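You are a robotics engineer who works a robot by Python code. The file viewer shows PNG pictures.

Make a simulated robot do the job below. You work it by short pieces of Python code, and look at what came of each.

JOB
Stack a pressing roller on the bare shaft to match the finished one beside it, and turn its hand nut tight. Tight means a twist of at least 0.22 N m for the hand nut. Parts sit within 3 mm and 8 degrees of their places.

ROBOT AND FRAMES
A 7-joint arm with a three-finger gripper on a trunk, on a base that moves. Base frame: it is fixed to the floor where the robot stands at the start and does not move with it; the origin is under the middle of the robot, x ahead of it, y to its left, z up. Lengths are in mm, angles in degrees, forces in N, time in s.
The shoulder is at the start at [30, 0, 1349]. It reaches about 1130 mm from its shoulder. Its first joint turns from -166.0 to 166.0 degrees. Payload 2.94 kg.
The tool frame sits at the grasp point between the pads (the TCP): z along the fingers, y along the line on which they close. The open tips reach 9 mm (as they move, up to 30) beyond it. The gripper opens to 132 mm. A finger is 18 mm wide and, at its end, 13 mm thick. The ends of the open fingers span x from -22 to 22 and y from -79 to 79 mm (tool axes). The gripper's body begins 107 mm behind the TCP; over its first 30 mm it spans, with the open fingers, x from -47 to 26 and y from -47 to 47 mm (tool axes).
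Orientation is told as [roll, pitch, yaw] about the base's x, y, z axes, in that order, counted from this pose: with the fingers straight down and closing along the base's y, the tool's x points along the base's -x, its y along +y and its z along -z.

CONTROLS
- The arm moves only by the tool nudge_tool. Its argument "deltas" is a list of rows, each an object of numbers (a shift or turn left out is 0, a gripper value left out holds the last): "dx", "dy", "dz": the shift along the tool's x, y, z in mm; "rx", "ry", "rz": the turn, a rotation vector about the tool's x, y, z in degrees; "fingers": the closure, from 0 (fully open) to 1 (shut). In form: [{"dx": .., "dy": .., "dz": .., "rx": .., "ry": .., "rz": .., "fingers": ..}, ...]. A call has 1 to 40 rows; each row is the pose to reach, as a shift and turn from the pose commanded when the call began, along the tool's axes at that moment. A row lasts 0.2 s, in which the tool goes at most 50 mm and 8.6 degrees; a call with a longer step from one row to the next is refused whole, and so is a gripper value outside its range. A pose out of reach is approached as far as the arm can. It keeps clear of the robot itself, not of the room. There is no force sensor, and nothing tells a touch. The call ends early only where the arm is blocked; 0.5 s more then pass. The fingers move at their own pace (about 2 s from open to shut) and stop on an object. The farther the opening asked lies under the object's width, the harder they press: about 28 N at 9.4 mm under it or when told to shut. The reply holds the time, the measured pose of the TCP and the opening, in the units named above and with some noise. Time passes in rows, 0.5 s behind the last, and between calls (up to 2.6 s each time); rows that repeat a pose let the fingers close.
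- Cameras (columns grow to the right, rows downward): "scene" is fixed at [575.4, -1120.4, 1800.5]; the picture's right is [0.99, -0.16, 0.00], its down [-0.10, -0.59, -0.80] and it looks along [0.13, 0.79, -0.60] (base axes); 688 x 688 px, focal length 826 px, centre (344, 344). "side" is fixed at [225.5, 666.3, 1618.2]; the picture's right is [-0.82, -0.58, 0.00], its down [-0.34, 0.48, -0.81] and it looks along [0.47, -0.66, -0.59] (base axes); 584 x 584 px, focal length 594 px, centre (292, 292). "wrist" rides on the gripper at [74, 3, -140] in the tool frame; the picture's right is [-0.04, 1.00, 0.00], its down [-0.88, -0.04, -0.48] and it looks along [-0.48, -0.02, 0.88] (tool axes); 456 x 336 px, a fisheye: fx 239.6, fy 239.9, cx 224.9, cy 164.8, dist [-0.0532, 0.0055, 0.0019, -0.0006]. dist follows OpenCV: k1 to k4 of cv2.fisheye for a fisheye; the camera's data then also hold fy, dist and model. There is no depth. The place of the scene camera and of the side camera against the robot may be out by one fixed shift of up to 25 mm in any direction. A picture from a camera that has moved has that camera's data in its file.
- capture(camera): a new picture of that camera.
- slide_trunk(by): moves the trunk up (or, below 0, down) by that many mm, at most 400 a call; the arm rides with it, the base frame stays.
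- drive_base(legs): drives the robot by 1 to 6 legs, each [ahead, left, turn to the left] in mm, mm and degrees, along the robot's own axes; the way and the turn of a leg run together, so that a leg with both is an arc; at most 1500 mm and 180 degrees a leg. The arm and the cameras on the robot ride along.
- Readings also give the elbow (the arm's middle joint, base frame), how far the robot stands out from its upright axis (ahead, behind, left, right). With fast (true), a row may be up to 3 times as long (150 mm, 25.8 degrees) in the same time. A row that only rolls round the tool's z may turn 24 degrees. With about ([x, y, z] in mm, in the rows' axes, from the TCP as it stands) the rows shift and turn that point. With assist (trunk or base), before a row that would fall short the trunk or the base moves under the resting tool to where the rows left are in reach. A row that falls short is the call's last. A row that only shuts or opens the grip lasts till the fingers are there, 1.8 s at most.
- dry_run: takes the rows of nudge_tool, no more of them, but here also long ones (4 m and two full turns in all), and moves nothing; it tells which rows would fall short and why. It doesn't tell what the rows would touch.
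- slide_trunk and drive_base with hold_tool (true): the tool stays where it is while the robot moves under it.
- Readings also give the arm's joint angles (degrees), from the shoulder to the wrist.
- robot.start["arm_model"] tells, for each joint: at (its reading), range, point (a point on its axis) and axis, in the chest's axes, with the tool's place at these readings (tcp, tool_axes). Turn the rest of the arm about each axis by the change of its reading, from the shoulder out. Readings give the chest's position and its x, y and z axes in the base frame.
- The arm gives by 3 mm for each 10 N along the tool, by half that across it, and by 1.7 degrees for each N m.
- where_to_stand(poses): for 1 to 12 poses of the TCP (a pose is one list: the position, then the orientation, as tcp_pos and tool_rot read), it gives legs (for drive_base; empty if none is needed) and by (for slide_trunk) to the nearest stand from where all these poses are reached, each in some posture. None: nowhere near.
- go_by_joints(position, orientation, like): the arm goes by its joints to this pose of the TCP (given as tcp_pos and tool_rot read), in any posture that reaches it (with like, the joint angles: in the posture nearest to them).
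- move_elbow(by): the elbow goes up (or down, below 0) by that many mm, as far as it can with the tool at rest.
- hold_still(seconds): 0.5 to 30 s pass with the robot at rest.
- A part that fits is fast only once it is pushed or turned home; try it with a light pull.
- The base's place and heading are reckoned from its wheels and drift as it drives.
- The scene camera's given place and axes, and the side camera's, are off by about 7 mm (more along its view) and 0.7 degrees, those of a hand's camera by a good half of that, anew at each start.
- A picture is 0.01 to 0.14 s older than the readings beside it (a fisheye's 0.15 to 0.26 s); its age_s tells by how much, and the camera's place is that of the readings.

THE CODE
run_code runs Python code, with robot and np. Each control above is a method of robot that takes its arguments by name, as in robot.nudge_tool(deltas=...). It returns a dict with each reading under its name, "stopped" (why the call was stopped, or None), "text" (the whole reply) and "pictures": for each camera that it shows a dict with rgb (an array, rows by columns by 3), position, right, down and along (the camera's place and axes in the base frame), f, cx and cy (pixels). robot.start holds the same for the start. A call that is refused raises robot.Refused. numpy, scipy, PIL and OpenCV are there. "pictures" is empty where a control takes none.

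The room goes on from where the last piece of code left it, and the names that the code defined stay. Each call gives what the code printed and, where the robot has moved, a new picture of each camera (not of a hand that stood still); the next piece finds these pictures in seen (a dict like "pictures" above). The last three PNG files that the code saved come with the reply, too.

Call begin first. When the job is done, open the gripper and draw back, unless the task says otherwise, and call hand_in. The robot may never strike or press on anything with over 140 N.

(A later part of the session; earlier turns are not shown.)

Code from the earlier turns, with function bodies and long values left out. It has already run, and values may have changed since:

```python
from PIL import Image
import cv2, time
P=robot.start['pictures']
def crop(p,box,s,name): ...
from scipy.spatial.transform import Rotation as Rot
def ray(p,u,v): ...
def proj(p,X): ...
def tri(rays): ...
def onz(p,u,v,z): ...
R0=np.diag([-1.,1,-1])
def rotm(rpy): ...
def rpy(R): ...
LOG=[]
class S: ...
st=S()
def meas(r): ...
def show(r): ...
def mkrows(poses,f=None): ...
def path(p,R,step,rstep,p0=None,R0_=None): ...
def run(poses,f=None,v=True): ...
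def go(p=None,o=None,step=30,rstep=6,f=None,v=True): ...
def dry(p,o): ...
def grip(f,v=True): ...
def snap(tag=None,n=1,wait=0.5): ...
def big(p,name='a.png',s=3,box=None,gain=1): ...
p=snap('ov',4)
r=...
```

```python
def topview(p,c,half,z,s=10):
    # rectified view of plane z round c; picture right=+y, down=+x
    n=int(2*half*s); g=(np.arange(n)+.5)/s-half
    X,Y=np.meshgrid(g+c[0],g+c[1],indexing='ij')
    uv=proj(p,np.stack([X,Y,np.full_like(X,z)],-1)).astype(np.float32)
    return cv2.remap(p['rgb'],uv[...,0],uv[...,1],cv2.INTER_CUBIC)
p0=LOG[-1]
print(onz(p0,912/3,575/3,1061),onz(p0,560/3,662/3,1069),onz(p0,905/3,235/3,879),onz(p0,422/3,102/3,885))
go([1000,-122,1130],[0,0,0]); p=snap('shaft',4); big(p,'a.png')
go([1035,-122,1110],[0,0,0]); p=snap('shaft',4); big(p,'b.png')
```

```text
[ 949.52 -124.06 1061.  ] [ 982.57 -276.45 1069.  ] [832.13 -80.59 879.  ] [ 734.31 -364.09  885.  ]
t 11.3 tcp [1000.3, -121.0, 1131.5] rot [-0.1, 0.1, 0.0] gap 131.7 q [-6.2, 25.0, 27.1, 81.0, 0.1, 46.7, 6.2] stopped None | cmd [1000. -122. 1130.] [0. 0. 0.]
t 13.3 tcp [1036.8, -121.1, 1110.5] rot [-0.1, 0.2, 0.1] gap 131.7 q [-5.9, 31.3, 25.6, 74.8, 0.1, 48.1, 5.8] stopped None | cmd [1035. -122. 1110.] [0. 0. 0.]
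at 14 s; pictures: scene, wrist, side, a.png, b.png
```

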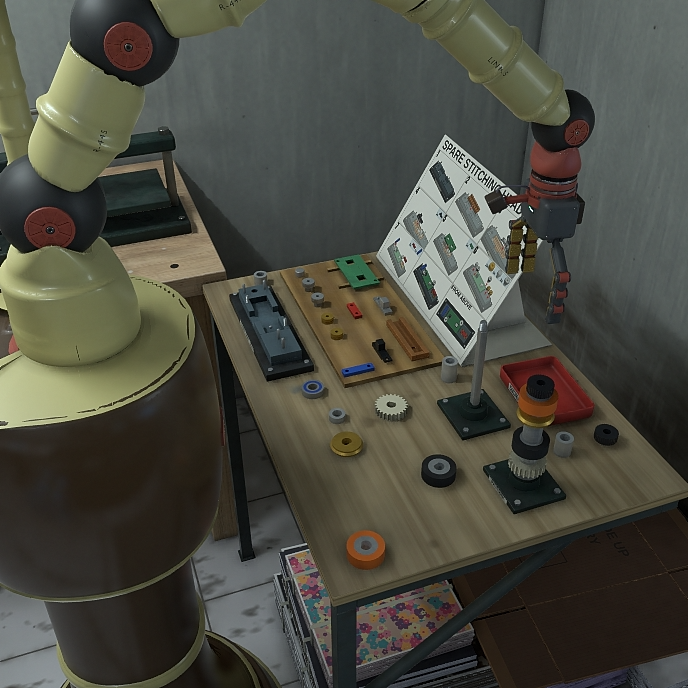

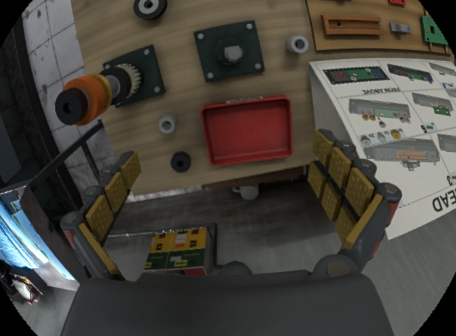

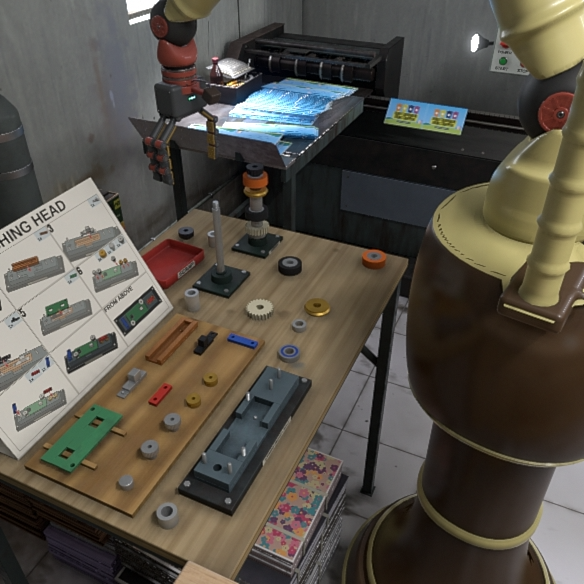

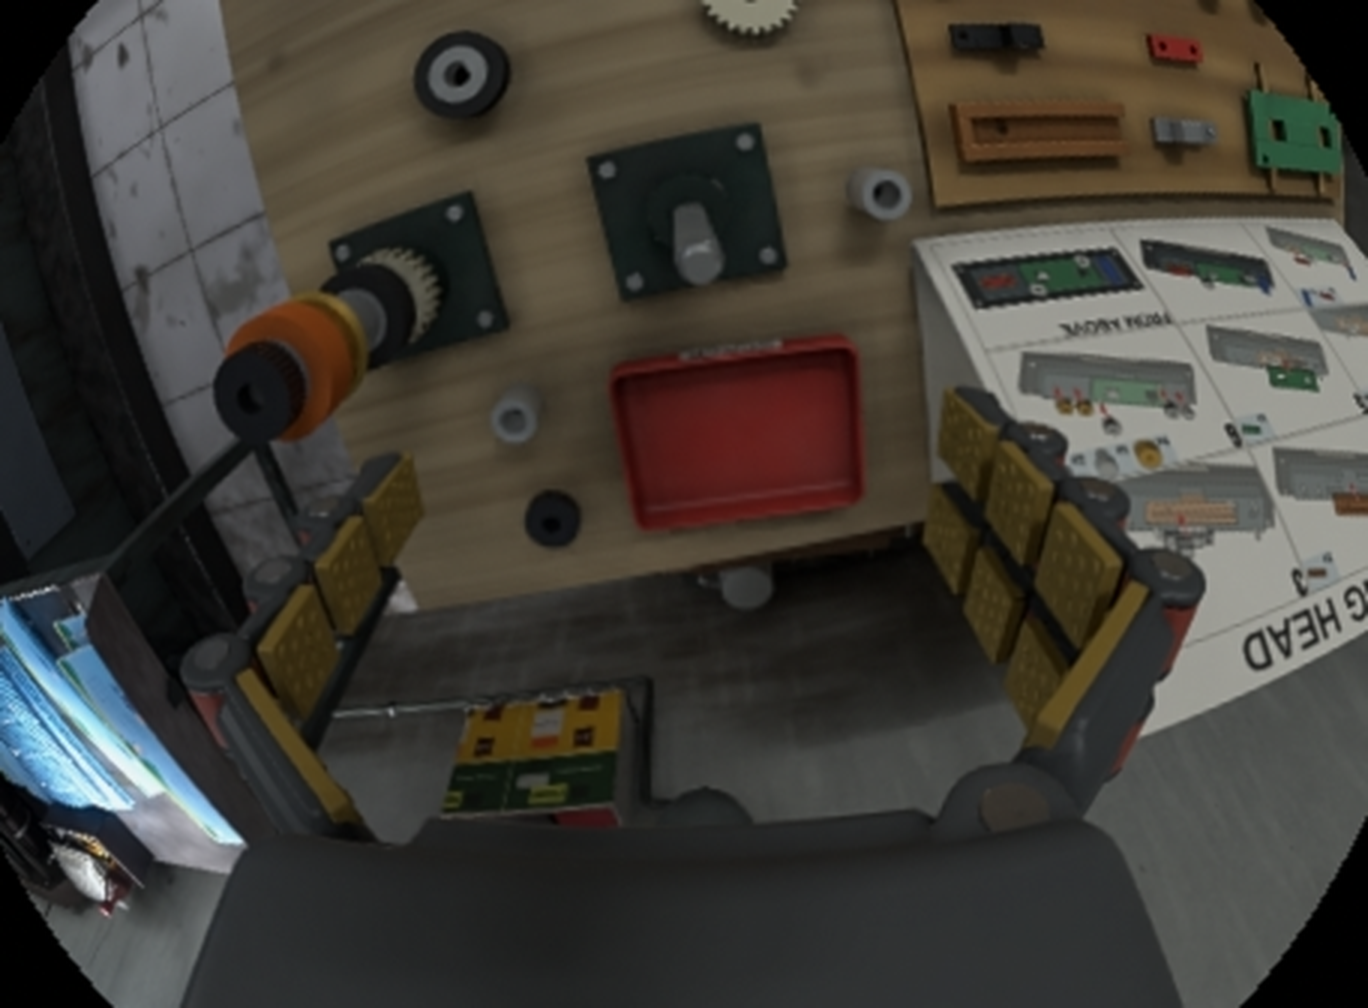

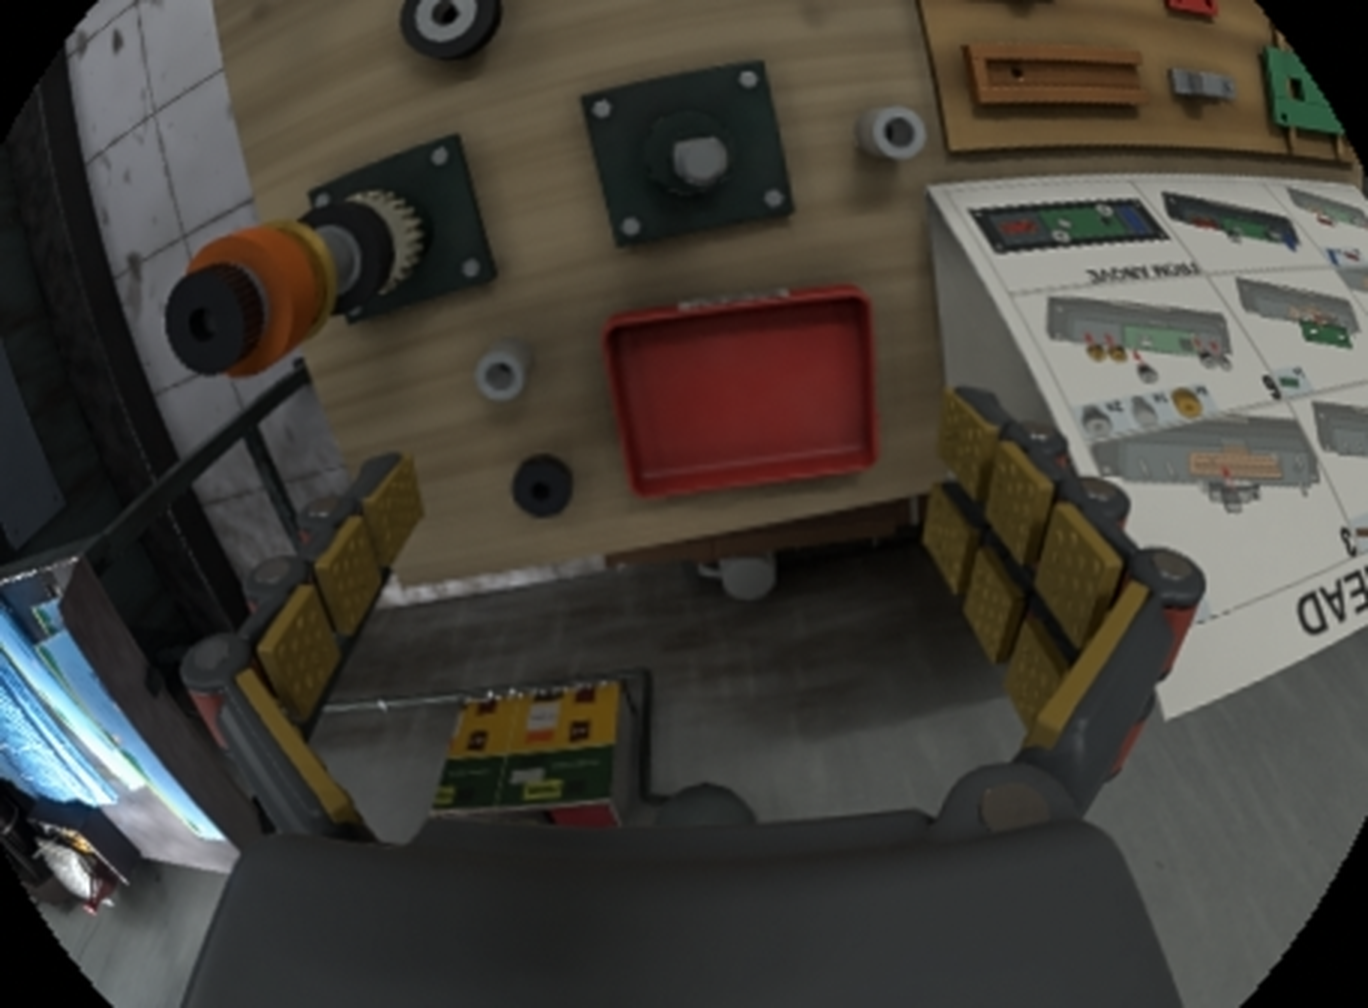

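```python
print(tri([ray(P['scene'],553,224),ray(P['side'],93,178)]))
print(tri([ray(P['scene'],462,366),ray(P['side'],175,310)]))
print(onz(P['scene'],445,135,1130))
ims=[]
for pos,o in [([960,-160,1110],[0,0,0]),([940,-140,1110],[0,0,45]),([960,-150,1110],[0,0,90]),([960,-190,1110],[0,0,-45]),([965,-200,1110],[0,0,-90]),([900,-200,1110],[0,-25,0])]:
    go(pos,o); p=snap('cal',3); ims.append(p['rgb'])
im=np.vstack([np.hstack(ims[i:i+2]) for i in (0,2,4)])
Image.fromarray(im).resize((1368,1512),Image.LANCZOS).save('a.png')
```

```text
(array([1125.16,   41.12, 1130.72]), [3.9, 3.9])
(array([982.34,  13.24, 864.27]), [2.6, 2.6])
[1039.48  430.29 1130.  ]
t 15.4 tcp [958.9, -159.6, 1112.8] rot [-0.1, 0.1, 0.1] gap 131.7 q [-2.9, 20.4, 30.6, 87.6, 0.1, 41.2, 2.8] stopped None | cmd [ 960. -160. 1110.] [0. 0. 0.]
t 18.6 tcp [939.4, -140.1, 1110.7] rot [0.3, -0.2, 45.0] gap 131.7 q [-4.9, 18.2, 31.7, 90.2, 0.4, 39.6, -40.5] stopped None | cmd [ 940. -140. 1110.] [ 0.  0. 45.]
t 21.2 tcp [959.2, -149.3, 1111.4] rot [-0.1, 0.0, 90.1] gap 131.7 q [-3.9, 20.5, 30.8, 87.3, 0.0, 41.1, -86.3] stopped None | cmd [ 960. -150. 1110.] [ 0.  0. 90.]
t 26.8 tcp [960.1, -189.9, 1111.4] rot [0.0, 0.0, -45.3] gap 131.7 q [0.0, 20.3, 31.1, 87.3, 0.1, 41.1, 45.2] stopped None | cmd [ 960. -190. 1110.] [  0.   0. -45.]
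t 29.3 tcp [965.1, -200.7, 1111.1] rot [-0.1, -0.1, -90.1] gap 131.7 q [1.0, 20.8, 30.8, 86.5, 0.1, 41.6, 88.9] stopped None | cmd [ 965. -200. 1110.] [  0.   0. -90.]
t 33.5 tcp [901.0, -199.7, 1112.0] rot [0.2, -24.9, -0.1] gap 131.7 q [1.6, 11.8, 24.7, 120.6, -23.4, -2.4, 22.0] stopped None | cmd [ 900. -200. 1110.] [ -0. -25.   0.]
at 34 s; pictures: scene, wrist, side, a.png
```

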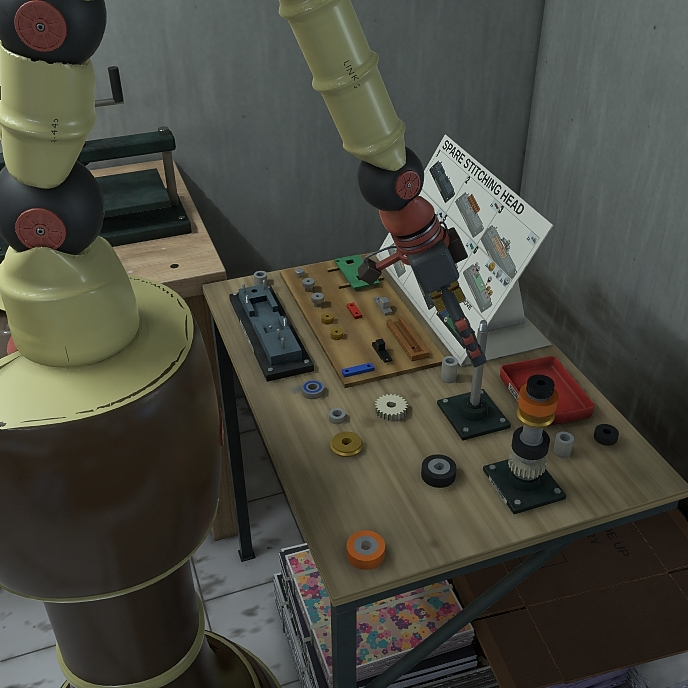

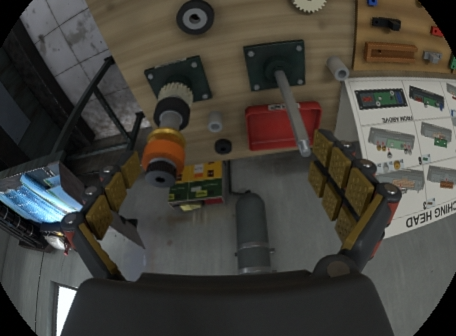

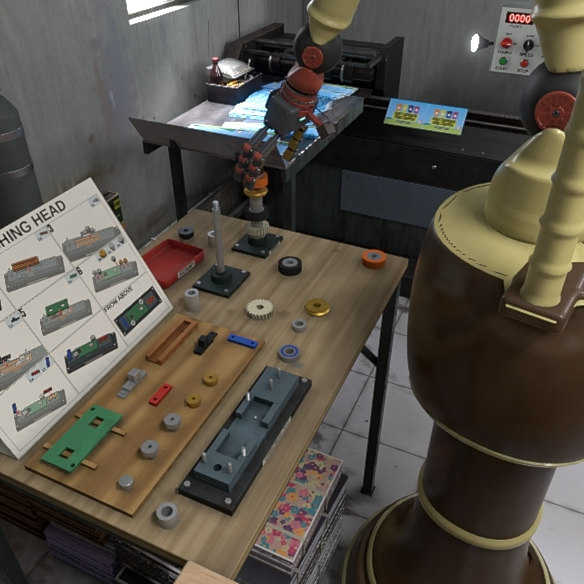

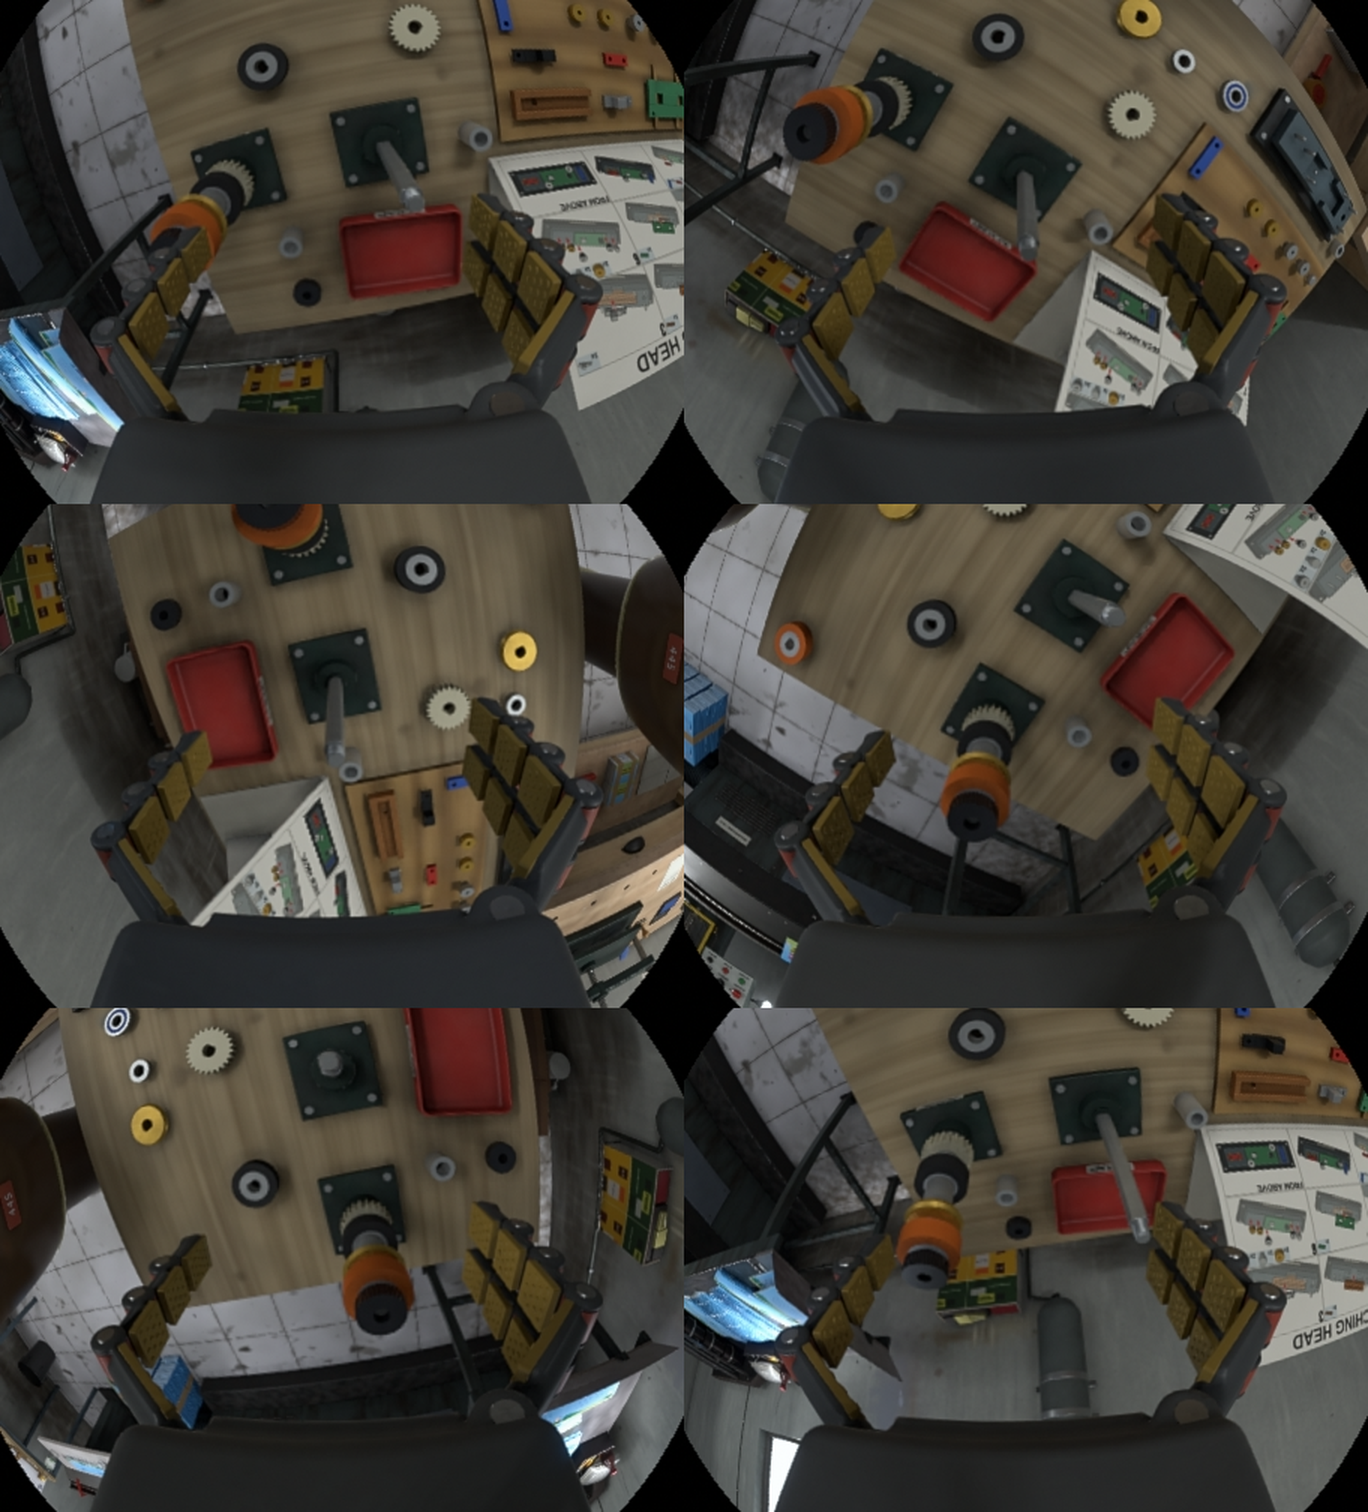

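```python
go([860,-280,1130],[0,0,0])
go([860,-380,1130],[0,0,50])
dry([900,-395,1100],[0,-50,50])
go([900,-395,1100],[0,-50,50])
go([925,-360,985])
p=snap('side',4); big(p,'a.png')
```

```text
t 37.3 tcp [887.6, -223.9, 1116.1] rot [0.2, -17.8, 0.3] gap 131.7 q [4.7, 22.3, 6.9, 127.7, -160.2, -5.6, 155.5] stopped None | cmd [ 860. -280. 1130.] [ 0.  0. -0.]
t 40.3 tcp [888.3, -323.9, 1116.1] rot [-13.4, -11.7, 51.5] gap 131.7 q [17.6, 14.5, 23.6, 115.0, -148.8, -11.4, 82.6] stopped None | cmd [ 860. -380. 1130.] [ 0.  0. 50.]
every row is in reach
t 43.1 tcp [935.5, -340.2, 1098.0] rot [-26.6, -59.1, 71.7] gap 131.7 q [38.6, 14.8, 54.4, 86.6, -93.0, -61.2, 12.1] stopped None | cmd [ 900. -395. 1100.] [ -0. -50.  50.]
t 45.2 tcp [995.6, -302.6, 995.3] rot [-26.2, -59.2, 71.4] gap 131.7 q [31.4, 29.8, 55.7, 74.7, -83.9, -58.7, 7.2] stopped None | cmd [ 925. -360.  985.] [ -0. -50.  50.]
at 46 s; pictures: scene, wrist, side, a.png
```

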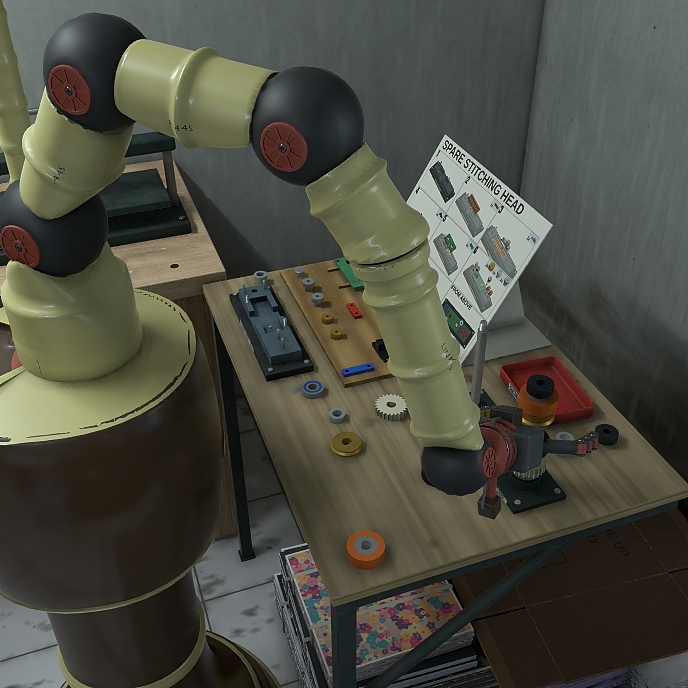

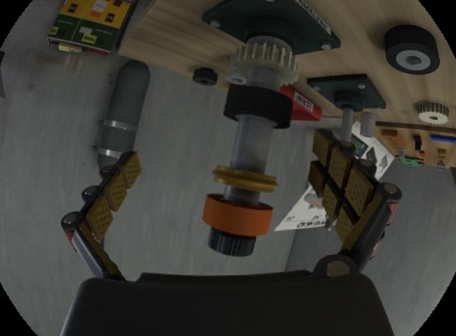

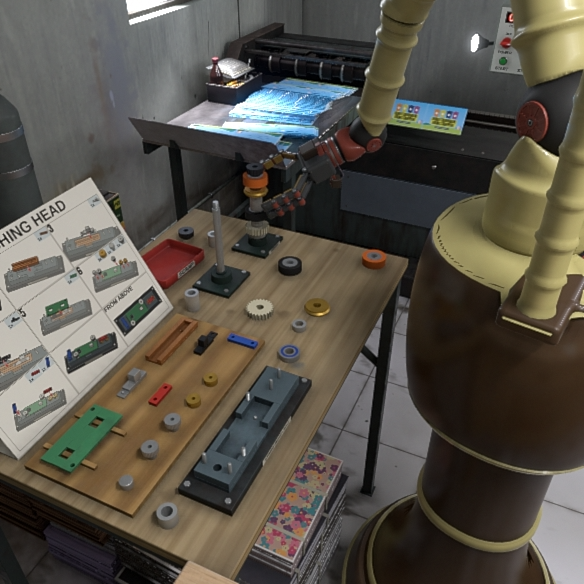

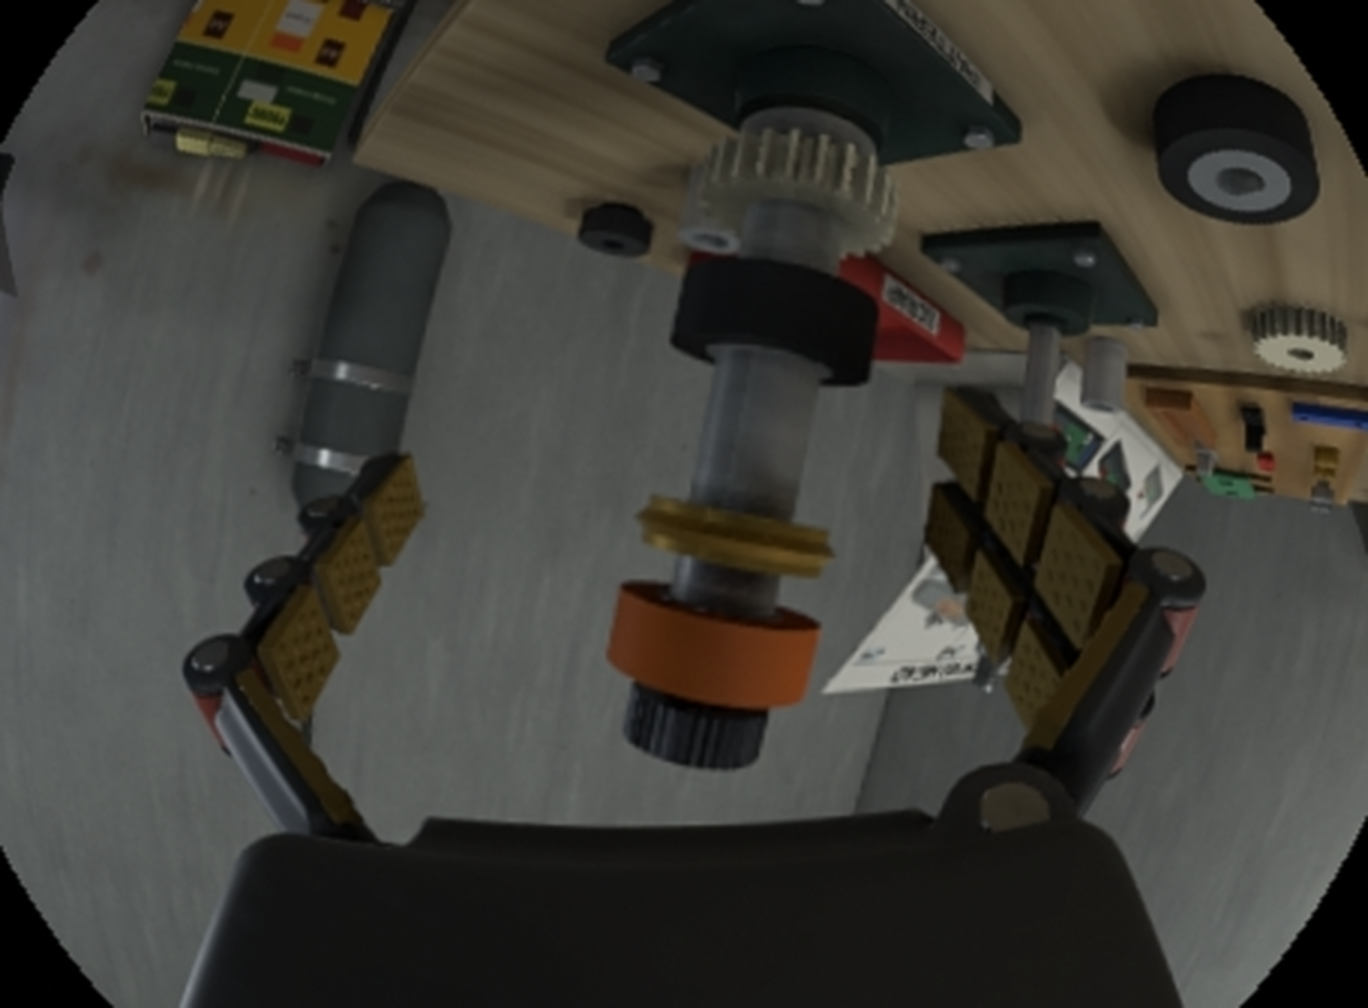

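```python
print(st.r['text'])
class Off(Exception): pass
def sync():
    r=robot.hold_still(seconds=0.5); st.r=r; st.p,st.R=meas(r)
def run(poses,f=None,v=True,tol=(5,2.5)):
    for i in range(0,len(poses),40):
        ch=poses[i:i+40]
        r=robot.nudge_tool(deltas=mkrows(ch,f)); st.r=r
        if f is not None: st.f=f
        st.p,st.R=np.array(ch[-1][0],float),ch[-1][1]
        mp,mR=meas(r); e=np.linalg.norm(mp-st.p); a=np.degrees(Rot.from_matrix(mR.T@st.R).magnitude())
        extra=[k for k in r if k not in ('stopped','text','time_s','tcp_pos','tool_rot','finger_gap','joint angles','elbow','trunk travel left (down, up)','robot x, y, heading','stands out','chest position','chest axes','pictures')]
        if extra: print('EXTRA',{k:r[k] for k in extra})
        if r['stopped'] or e>tol[0] or a>tol[1]:
            show(r); print(r['text']); st.p,st.R=mp,mR; raise Off((e,a))
    if v: show(r)
    return r
sync()
pm=LOG[-1]; big(pm,'a.png',6,(180,0,320,270),gain=1.8)
go(st.p-st.R[:,2]*45,step=10)
p=snap('side',4); big(p,'b.png',gain=1.5)
print(st.r['text'])
```

```text
time_s: 45.7
tcp_pos: [995.5, -302.6, 995.4]
tool_rot: [-26.2, -59.2, 71.4]
finger_gap: 131.7
joint angles: [31.4, 29.8, 55.7, 74.7, -83.9, -58.7, 7.2]
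elbow: [658.8, -367.2, 1497.8]
trunk travel left (down, up): [-391.0, 149.0]
robot x, y, heading: [339.7, -192.0, -0.2]
stands out: [719.0, 294.0, 271.0, 337.0]
chest position: [346.1, -191.3, 1326.7]
chest axes: [[1.0, -0.0008, -0.0047], [0.0008, 1.0, 0.0012], [0.0047, -0.0012, 1.0]]
EXTRA {"joints allow a turn about the tool's z of": [170.0, -190.0]}
t 48.4 tcp [962.8, -330.6, 1018.6] rot [-26.2, -59.2, 71.4] gap 131.7 q [35.8, 26.1, 55.6, 78.5, -88.1, -60.1, 7.2] stopped None | cmd [ 965.51 -329.13 1016.07] [-26.2 -59.2  71.4]
time_s: 48.9
tcp_pos: [962.8, -330.7, 1018.4]
tool_rot: [-26.2, -59.2, 71.4]
finger_gap: 131.7
joint angles: [35.8, 26.1, 55.6, 78.5, -88.1, -60.2, 7.2]
elbow: [635.0, -380.1, 1519.3]
trunk travel left (down, up): [-391.0, 149.0]
robot x, y, heading: [339.6, -192.0, -0.2]
stands out: [686.0, 294.0, 271.0, 364.0]
chest position: [346.2, -192.7, 1326.9]
chest axes: [[1.0, -0.0008, -0.0044], [0.0008, 1.0, 0.0014], [0.0044, -0.0014, 1.0]]
at 49 s; pictures: scene, wrist, side, a.png, b.png
```

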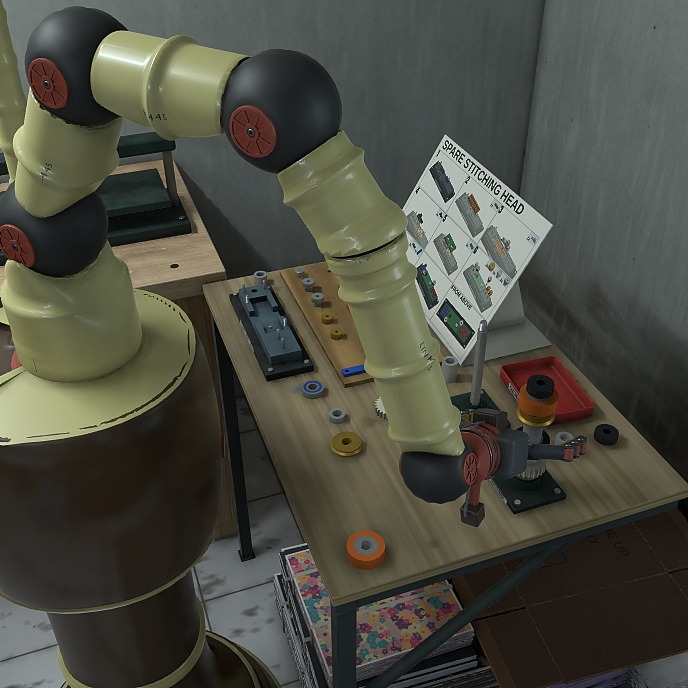

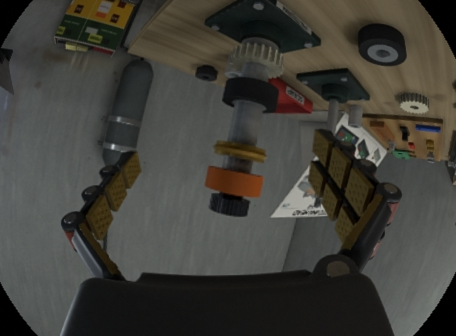

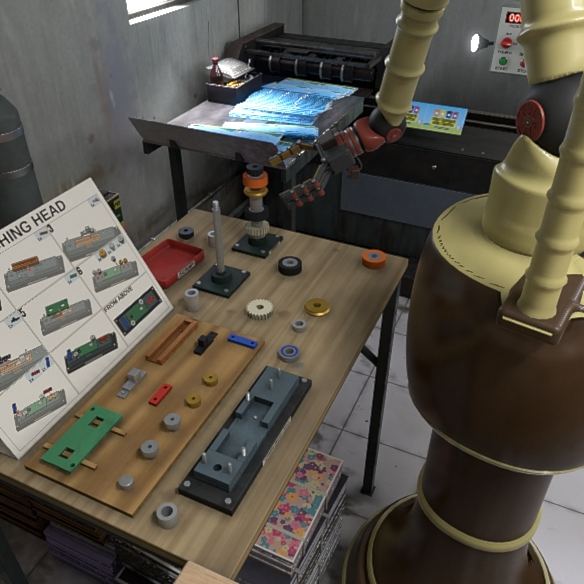

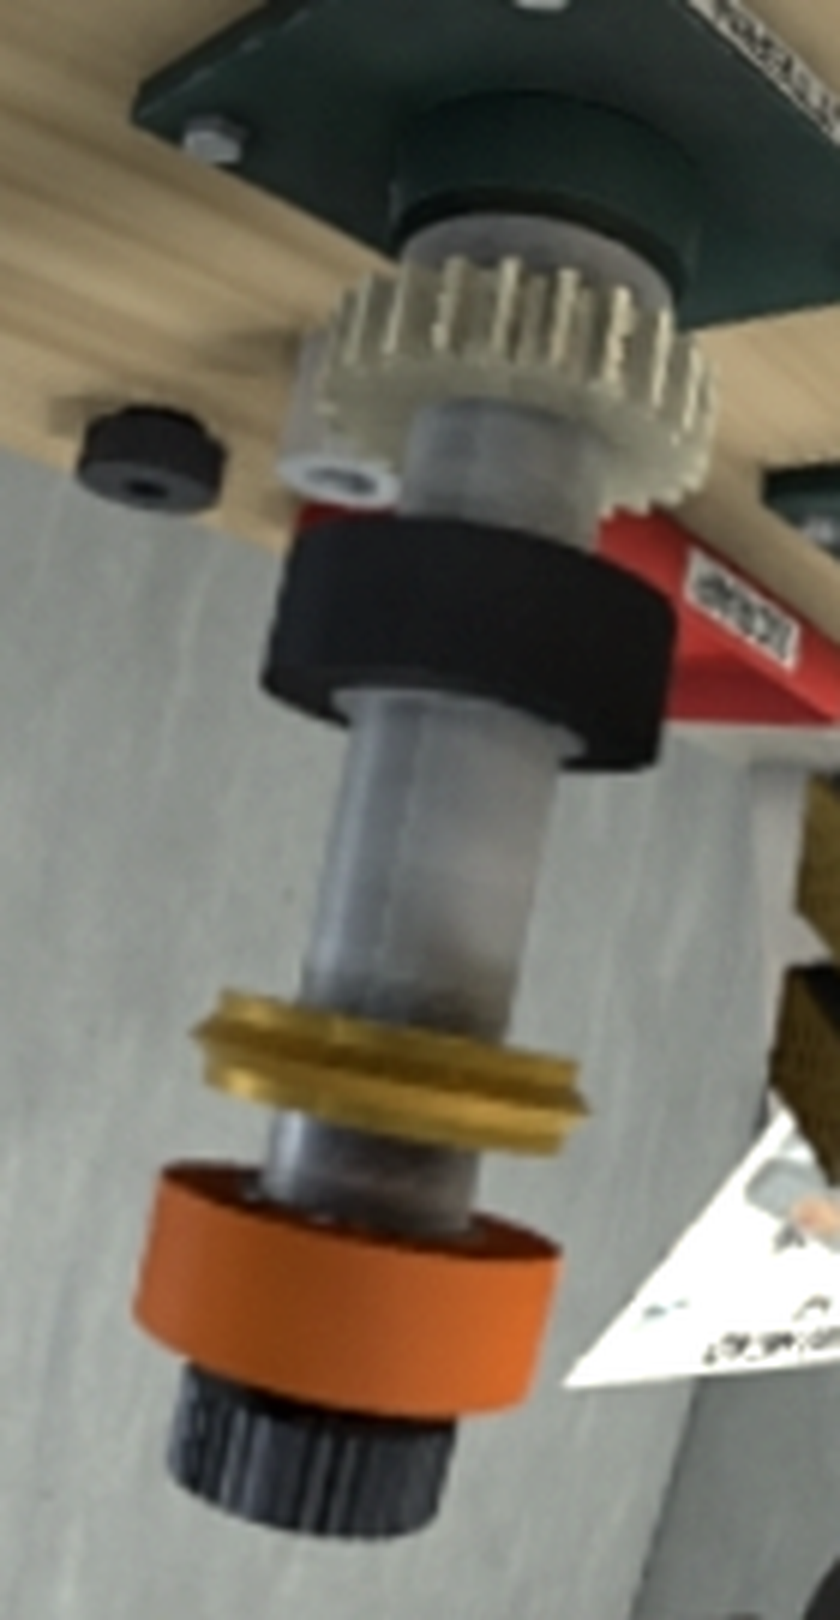

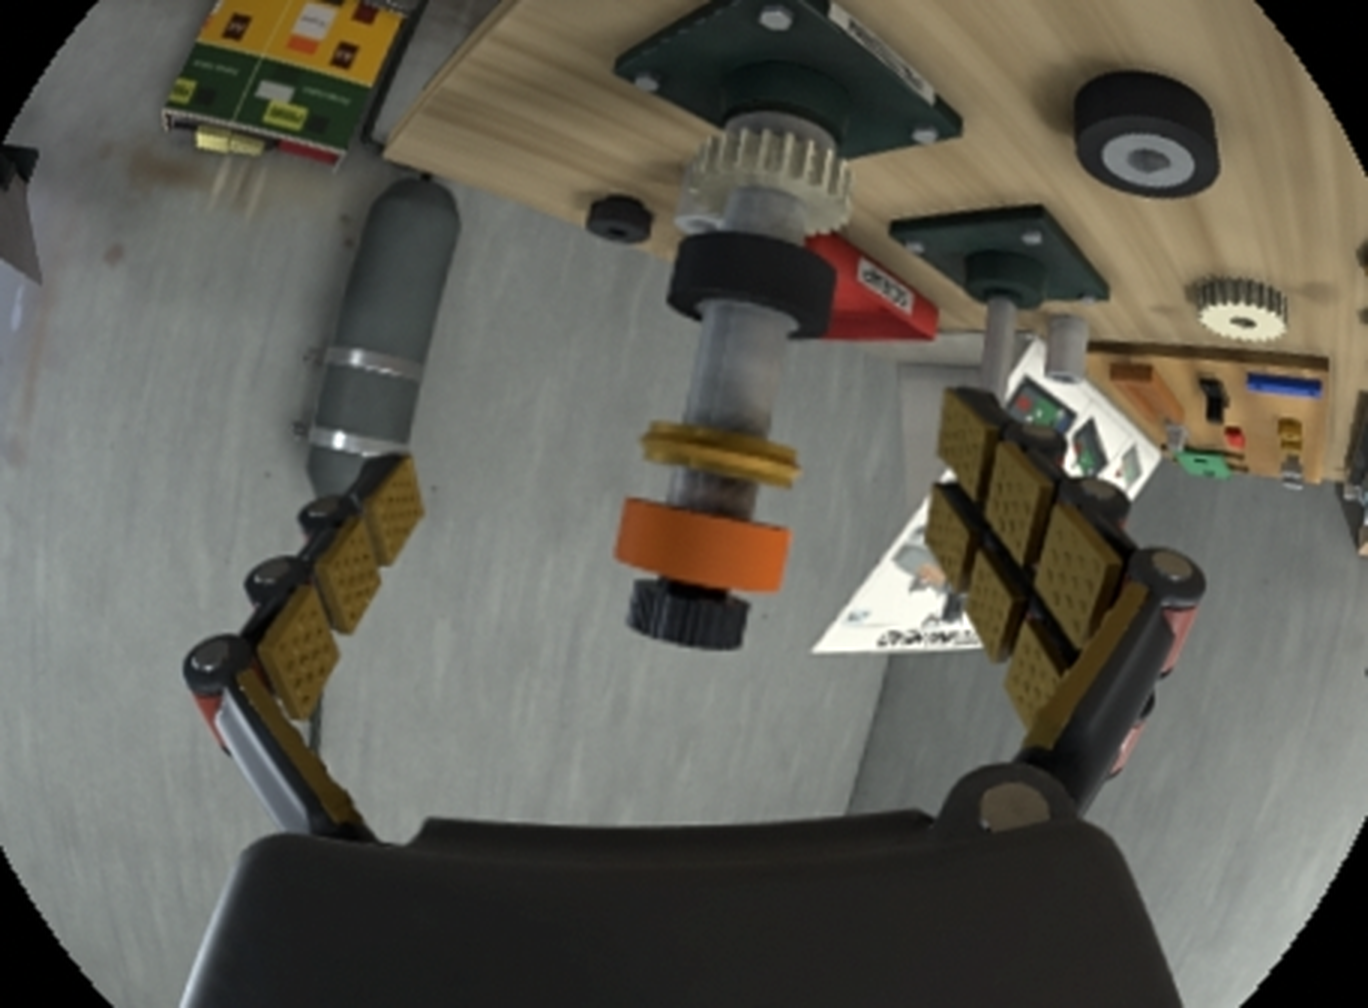

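```python
go(st.p+[0,0,-68],step=10)
p=snap('side',4); big(p,'a.png',gain=1.5); print(p['position'])
big(p,'b.png',6,(170,40,310,290),gain=1.8)
go(st.p+[0,0,68],step=15)
go(st.p+[-30,-25,100],step=20)
```

```text
EXTRA {"joints allow a turn about the tool's z of": [170.0, -190.0]}
t 50.7 tcp [963.5, -329.5, 949.6] rot [-26.4, -59.1, 71.7] gap 131.7 q [35.8, 35.1, 56.5, 72.4, -85.9, -60.4, 2.8] stopped None | cmd [ 965.51 -329.13  948.07] [-26.2 -59.2  71.4]
[ 854.6 -447.   952.5]
EXTRA {"joints allow a turn about the tool's z of": [170.0, -190.0]}
t 52.6 tcp [964.8, -330.9, 1019.0] rot [-26.2, -59.0, 71.4] gap 131.7 q [35.8, 26.5, 54.7, 79.1, -88.1, -60.0, 7.2] stopped None | cmd [ 965.51 -329.13 1016.07] [-26.2 -59.2  71.4]
EXTRA {"joints allow a turn about the tool's z of": [160.0, -200.0]}
t 54.1 tcp [932.2, -355.0, 1118.4] rot [-26.3, -59.0, 71.5] gap 131.7 q [40.2, 14.9, 50.6, 88.5, -95.6, -61.9, 14.3] stopped None | cmd [ 935.51 -354.13 1116.07] [-26.2 -59.2  71.4]
at 54 s; pictures: scene, wrist, side, a.png, b.png
```

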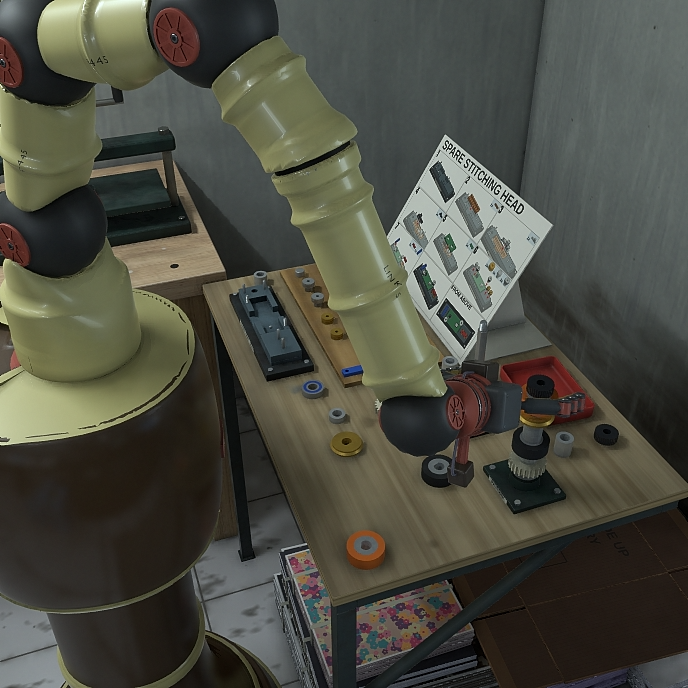

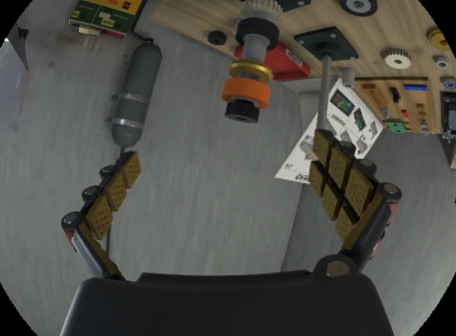

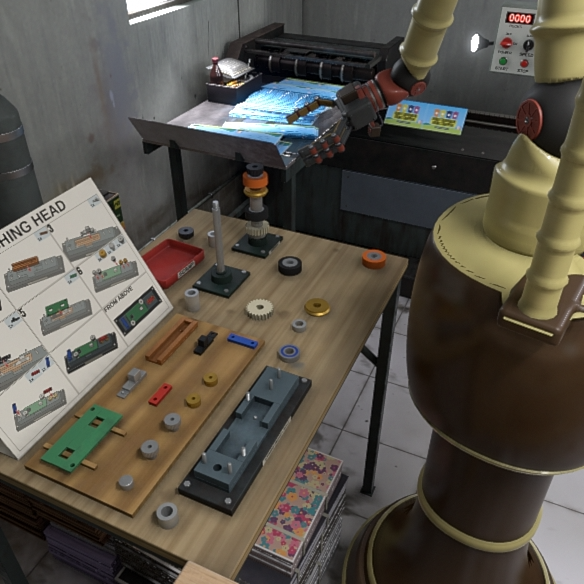

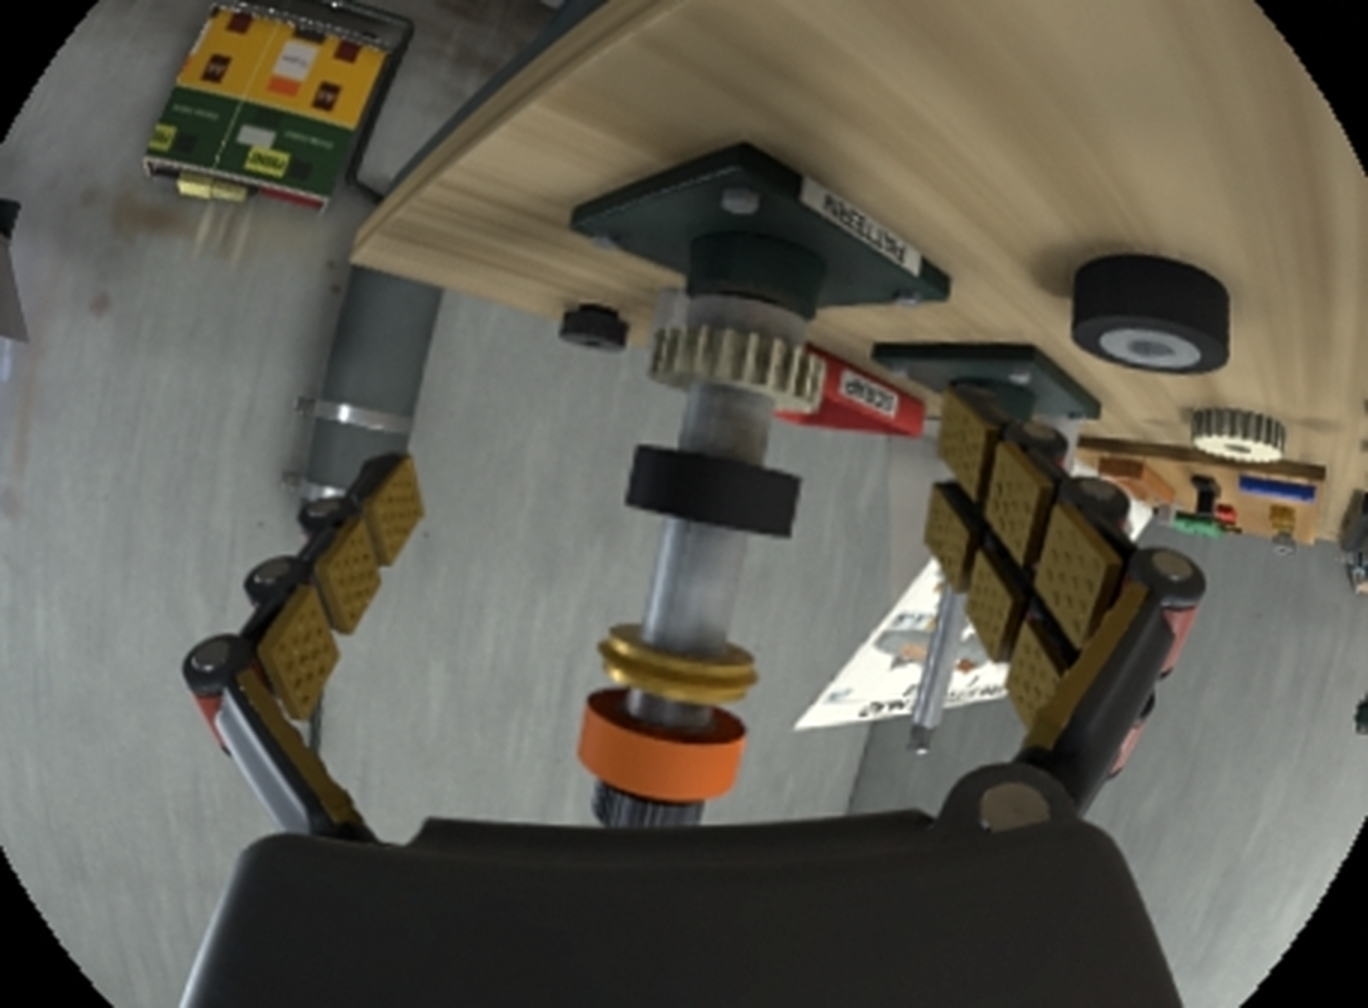

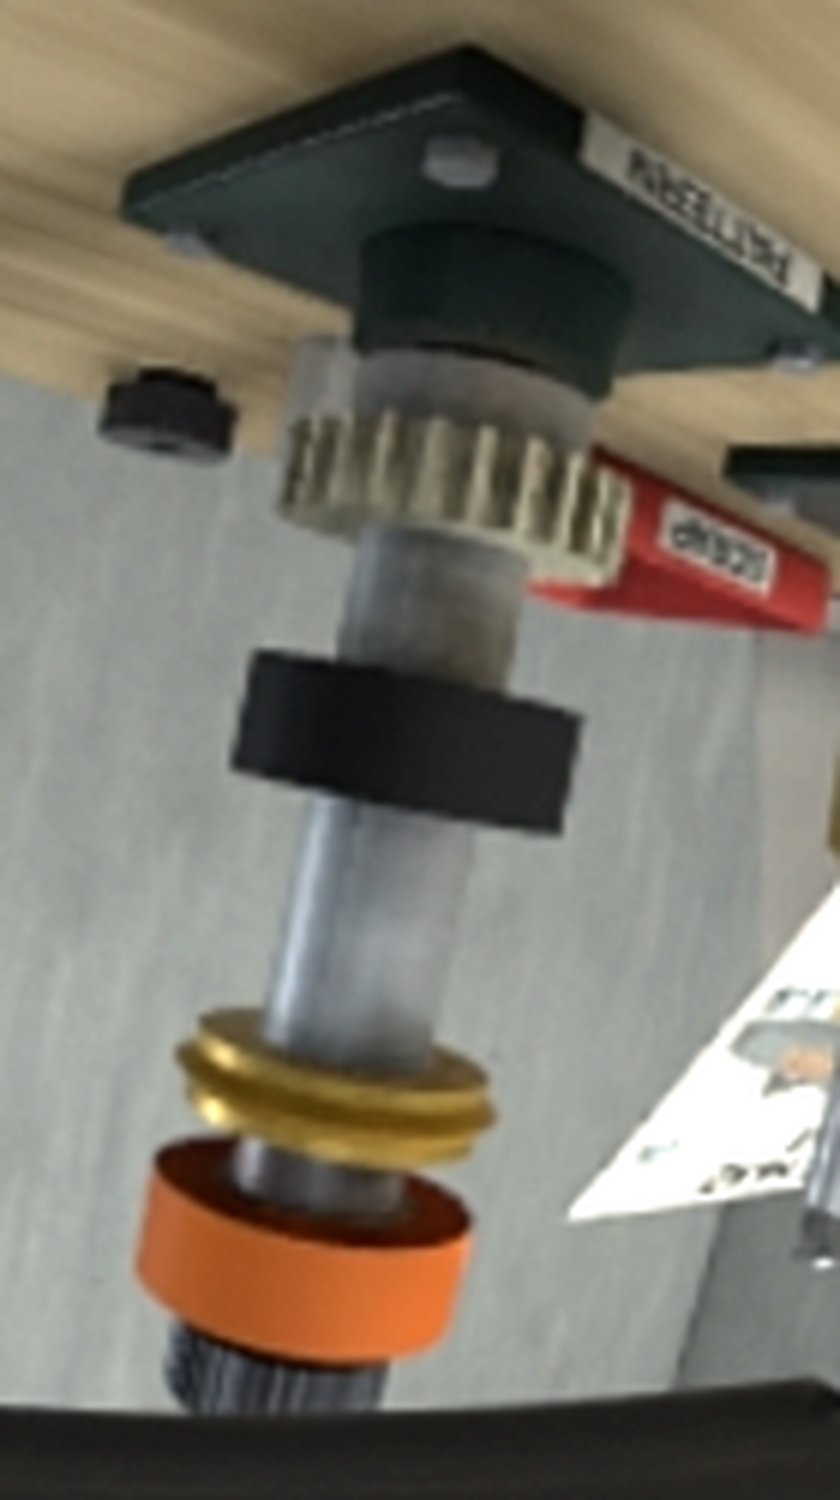

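```python
def run(poses,f=None,v=True,tol=(6,2.5)):
    for i in range(0,len(poses),40):
        ch=poses[i:i+40]
        r=robot.nudge_tool(deltas=mkrows(ch,f)); st.r=r
        if f is not None: st.f=f
        st.p,st.R=np.array(ch[-1][0],float),ch[-1][1]
        mp,mR=meas(r); e=np.linalg.norm(mp-st.p); a=np.degrees(Rot.from_matrix(mR.T@st.R).magnitude())
        extra=[k for k in r if k not in ("joints allow a turn about the tool's z of",'stopped','text','time_s','tcp_pos','tool_rot','finger_gap','joint angles','elbow','trunk travel left (down, up)','robot x, y, heading','stands out','chest position','chest axes','pictures')]
        if extra: print('EXTRA',{k:r[k] for k in extra})
        if r['stopped'] or e>tol[0] or a>tol[1]:
            show(r); print(r['text']); st.p,st.R=mp,mR; raise Off((e,a))
    if v: show(r)
    return r
go([900,-390,1210],step=25)
r=robot.go_by_joints(position=[850,-330,1210],orientation=[0,0,0],like=[15,10,30,95,0,45,-15]); print(r['text'])
st.p=np.array([850,-330,1210.]); st.R=rotm([0,0,0]); st.r=r
```

```text
t 55.6 tcp [898.1, -389.8, 1213.5] rot [-26.2, -59.1, 71.5] gap 131.7 q [45.8, 6.8, 44.7, 94.0, -104.3, -66.2, 23.1] stopped None | cmd [ 900. -390. 1210.] [-26.2 -59.2  71.4]
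time_s: 60.2
tcp_pos: [851.6, -328.2, 1210.1]
tool_rot: [0.0, 0.0, 0.3]
finger_gap: 131.7
joint angles: [16.2, -1.8, 38.2, 95.6, 0.1, 47.7, -16.6]
elbow: [523.1, -234.8, 1726.6]
trunk travel left (down, up): [-391.0, 149.0]
robot x, y, heading: [339.7, -192.0, -0.2]
stands out: [570.0, 294.0, 273.0, 271.0]
chest position: [345.5, -189.5, 1347.9]
chest axes: [[1.0, -0.0008, -0.0037], [0.0008, 1.0, 0.0], [0.0037, 0.0, 1.0]]
at 60 s; pictures: scene, wrist, side
```

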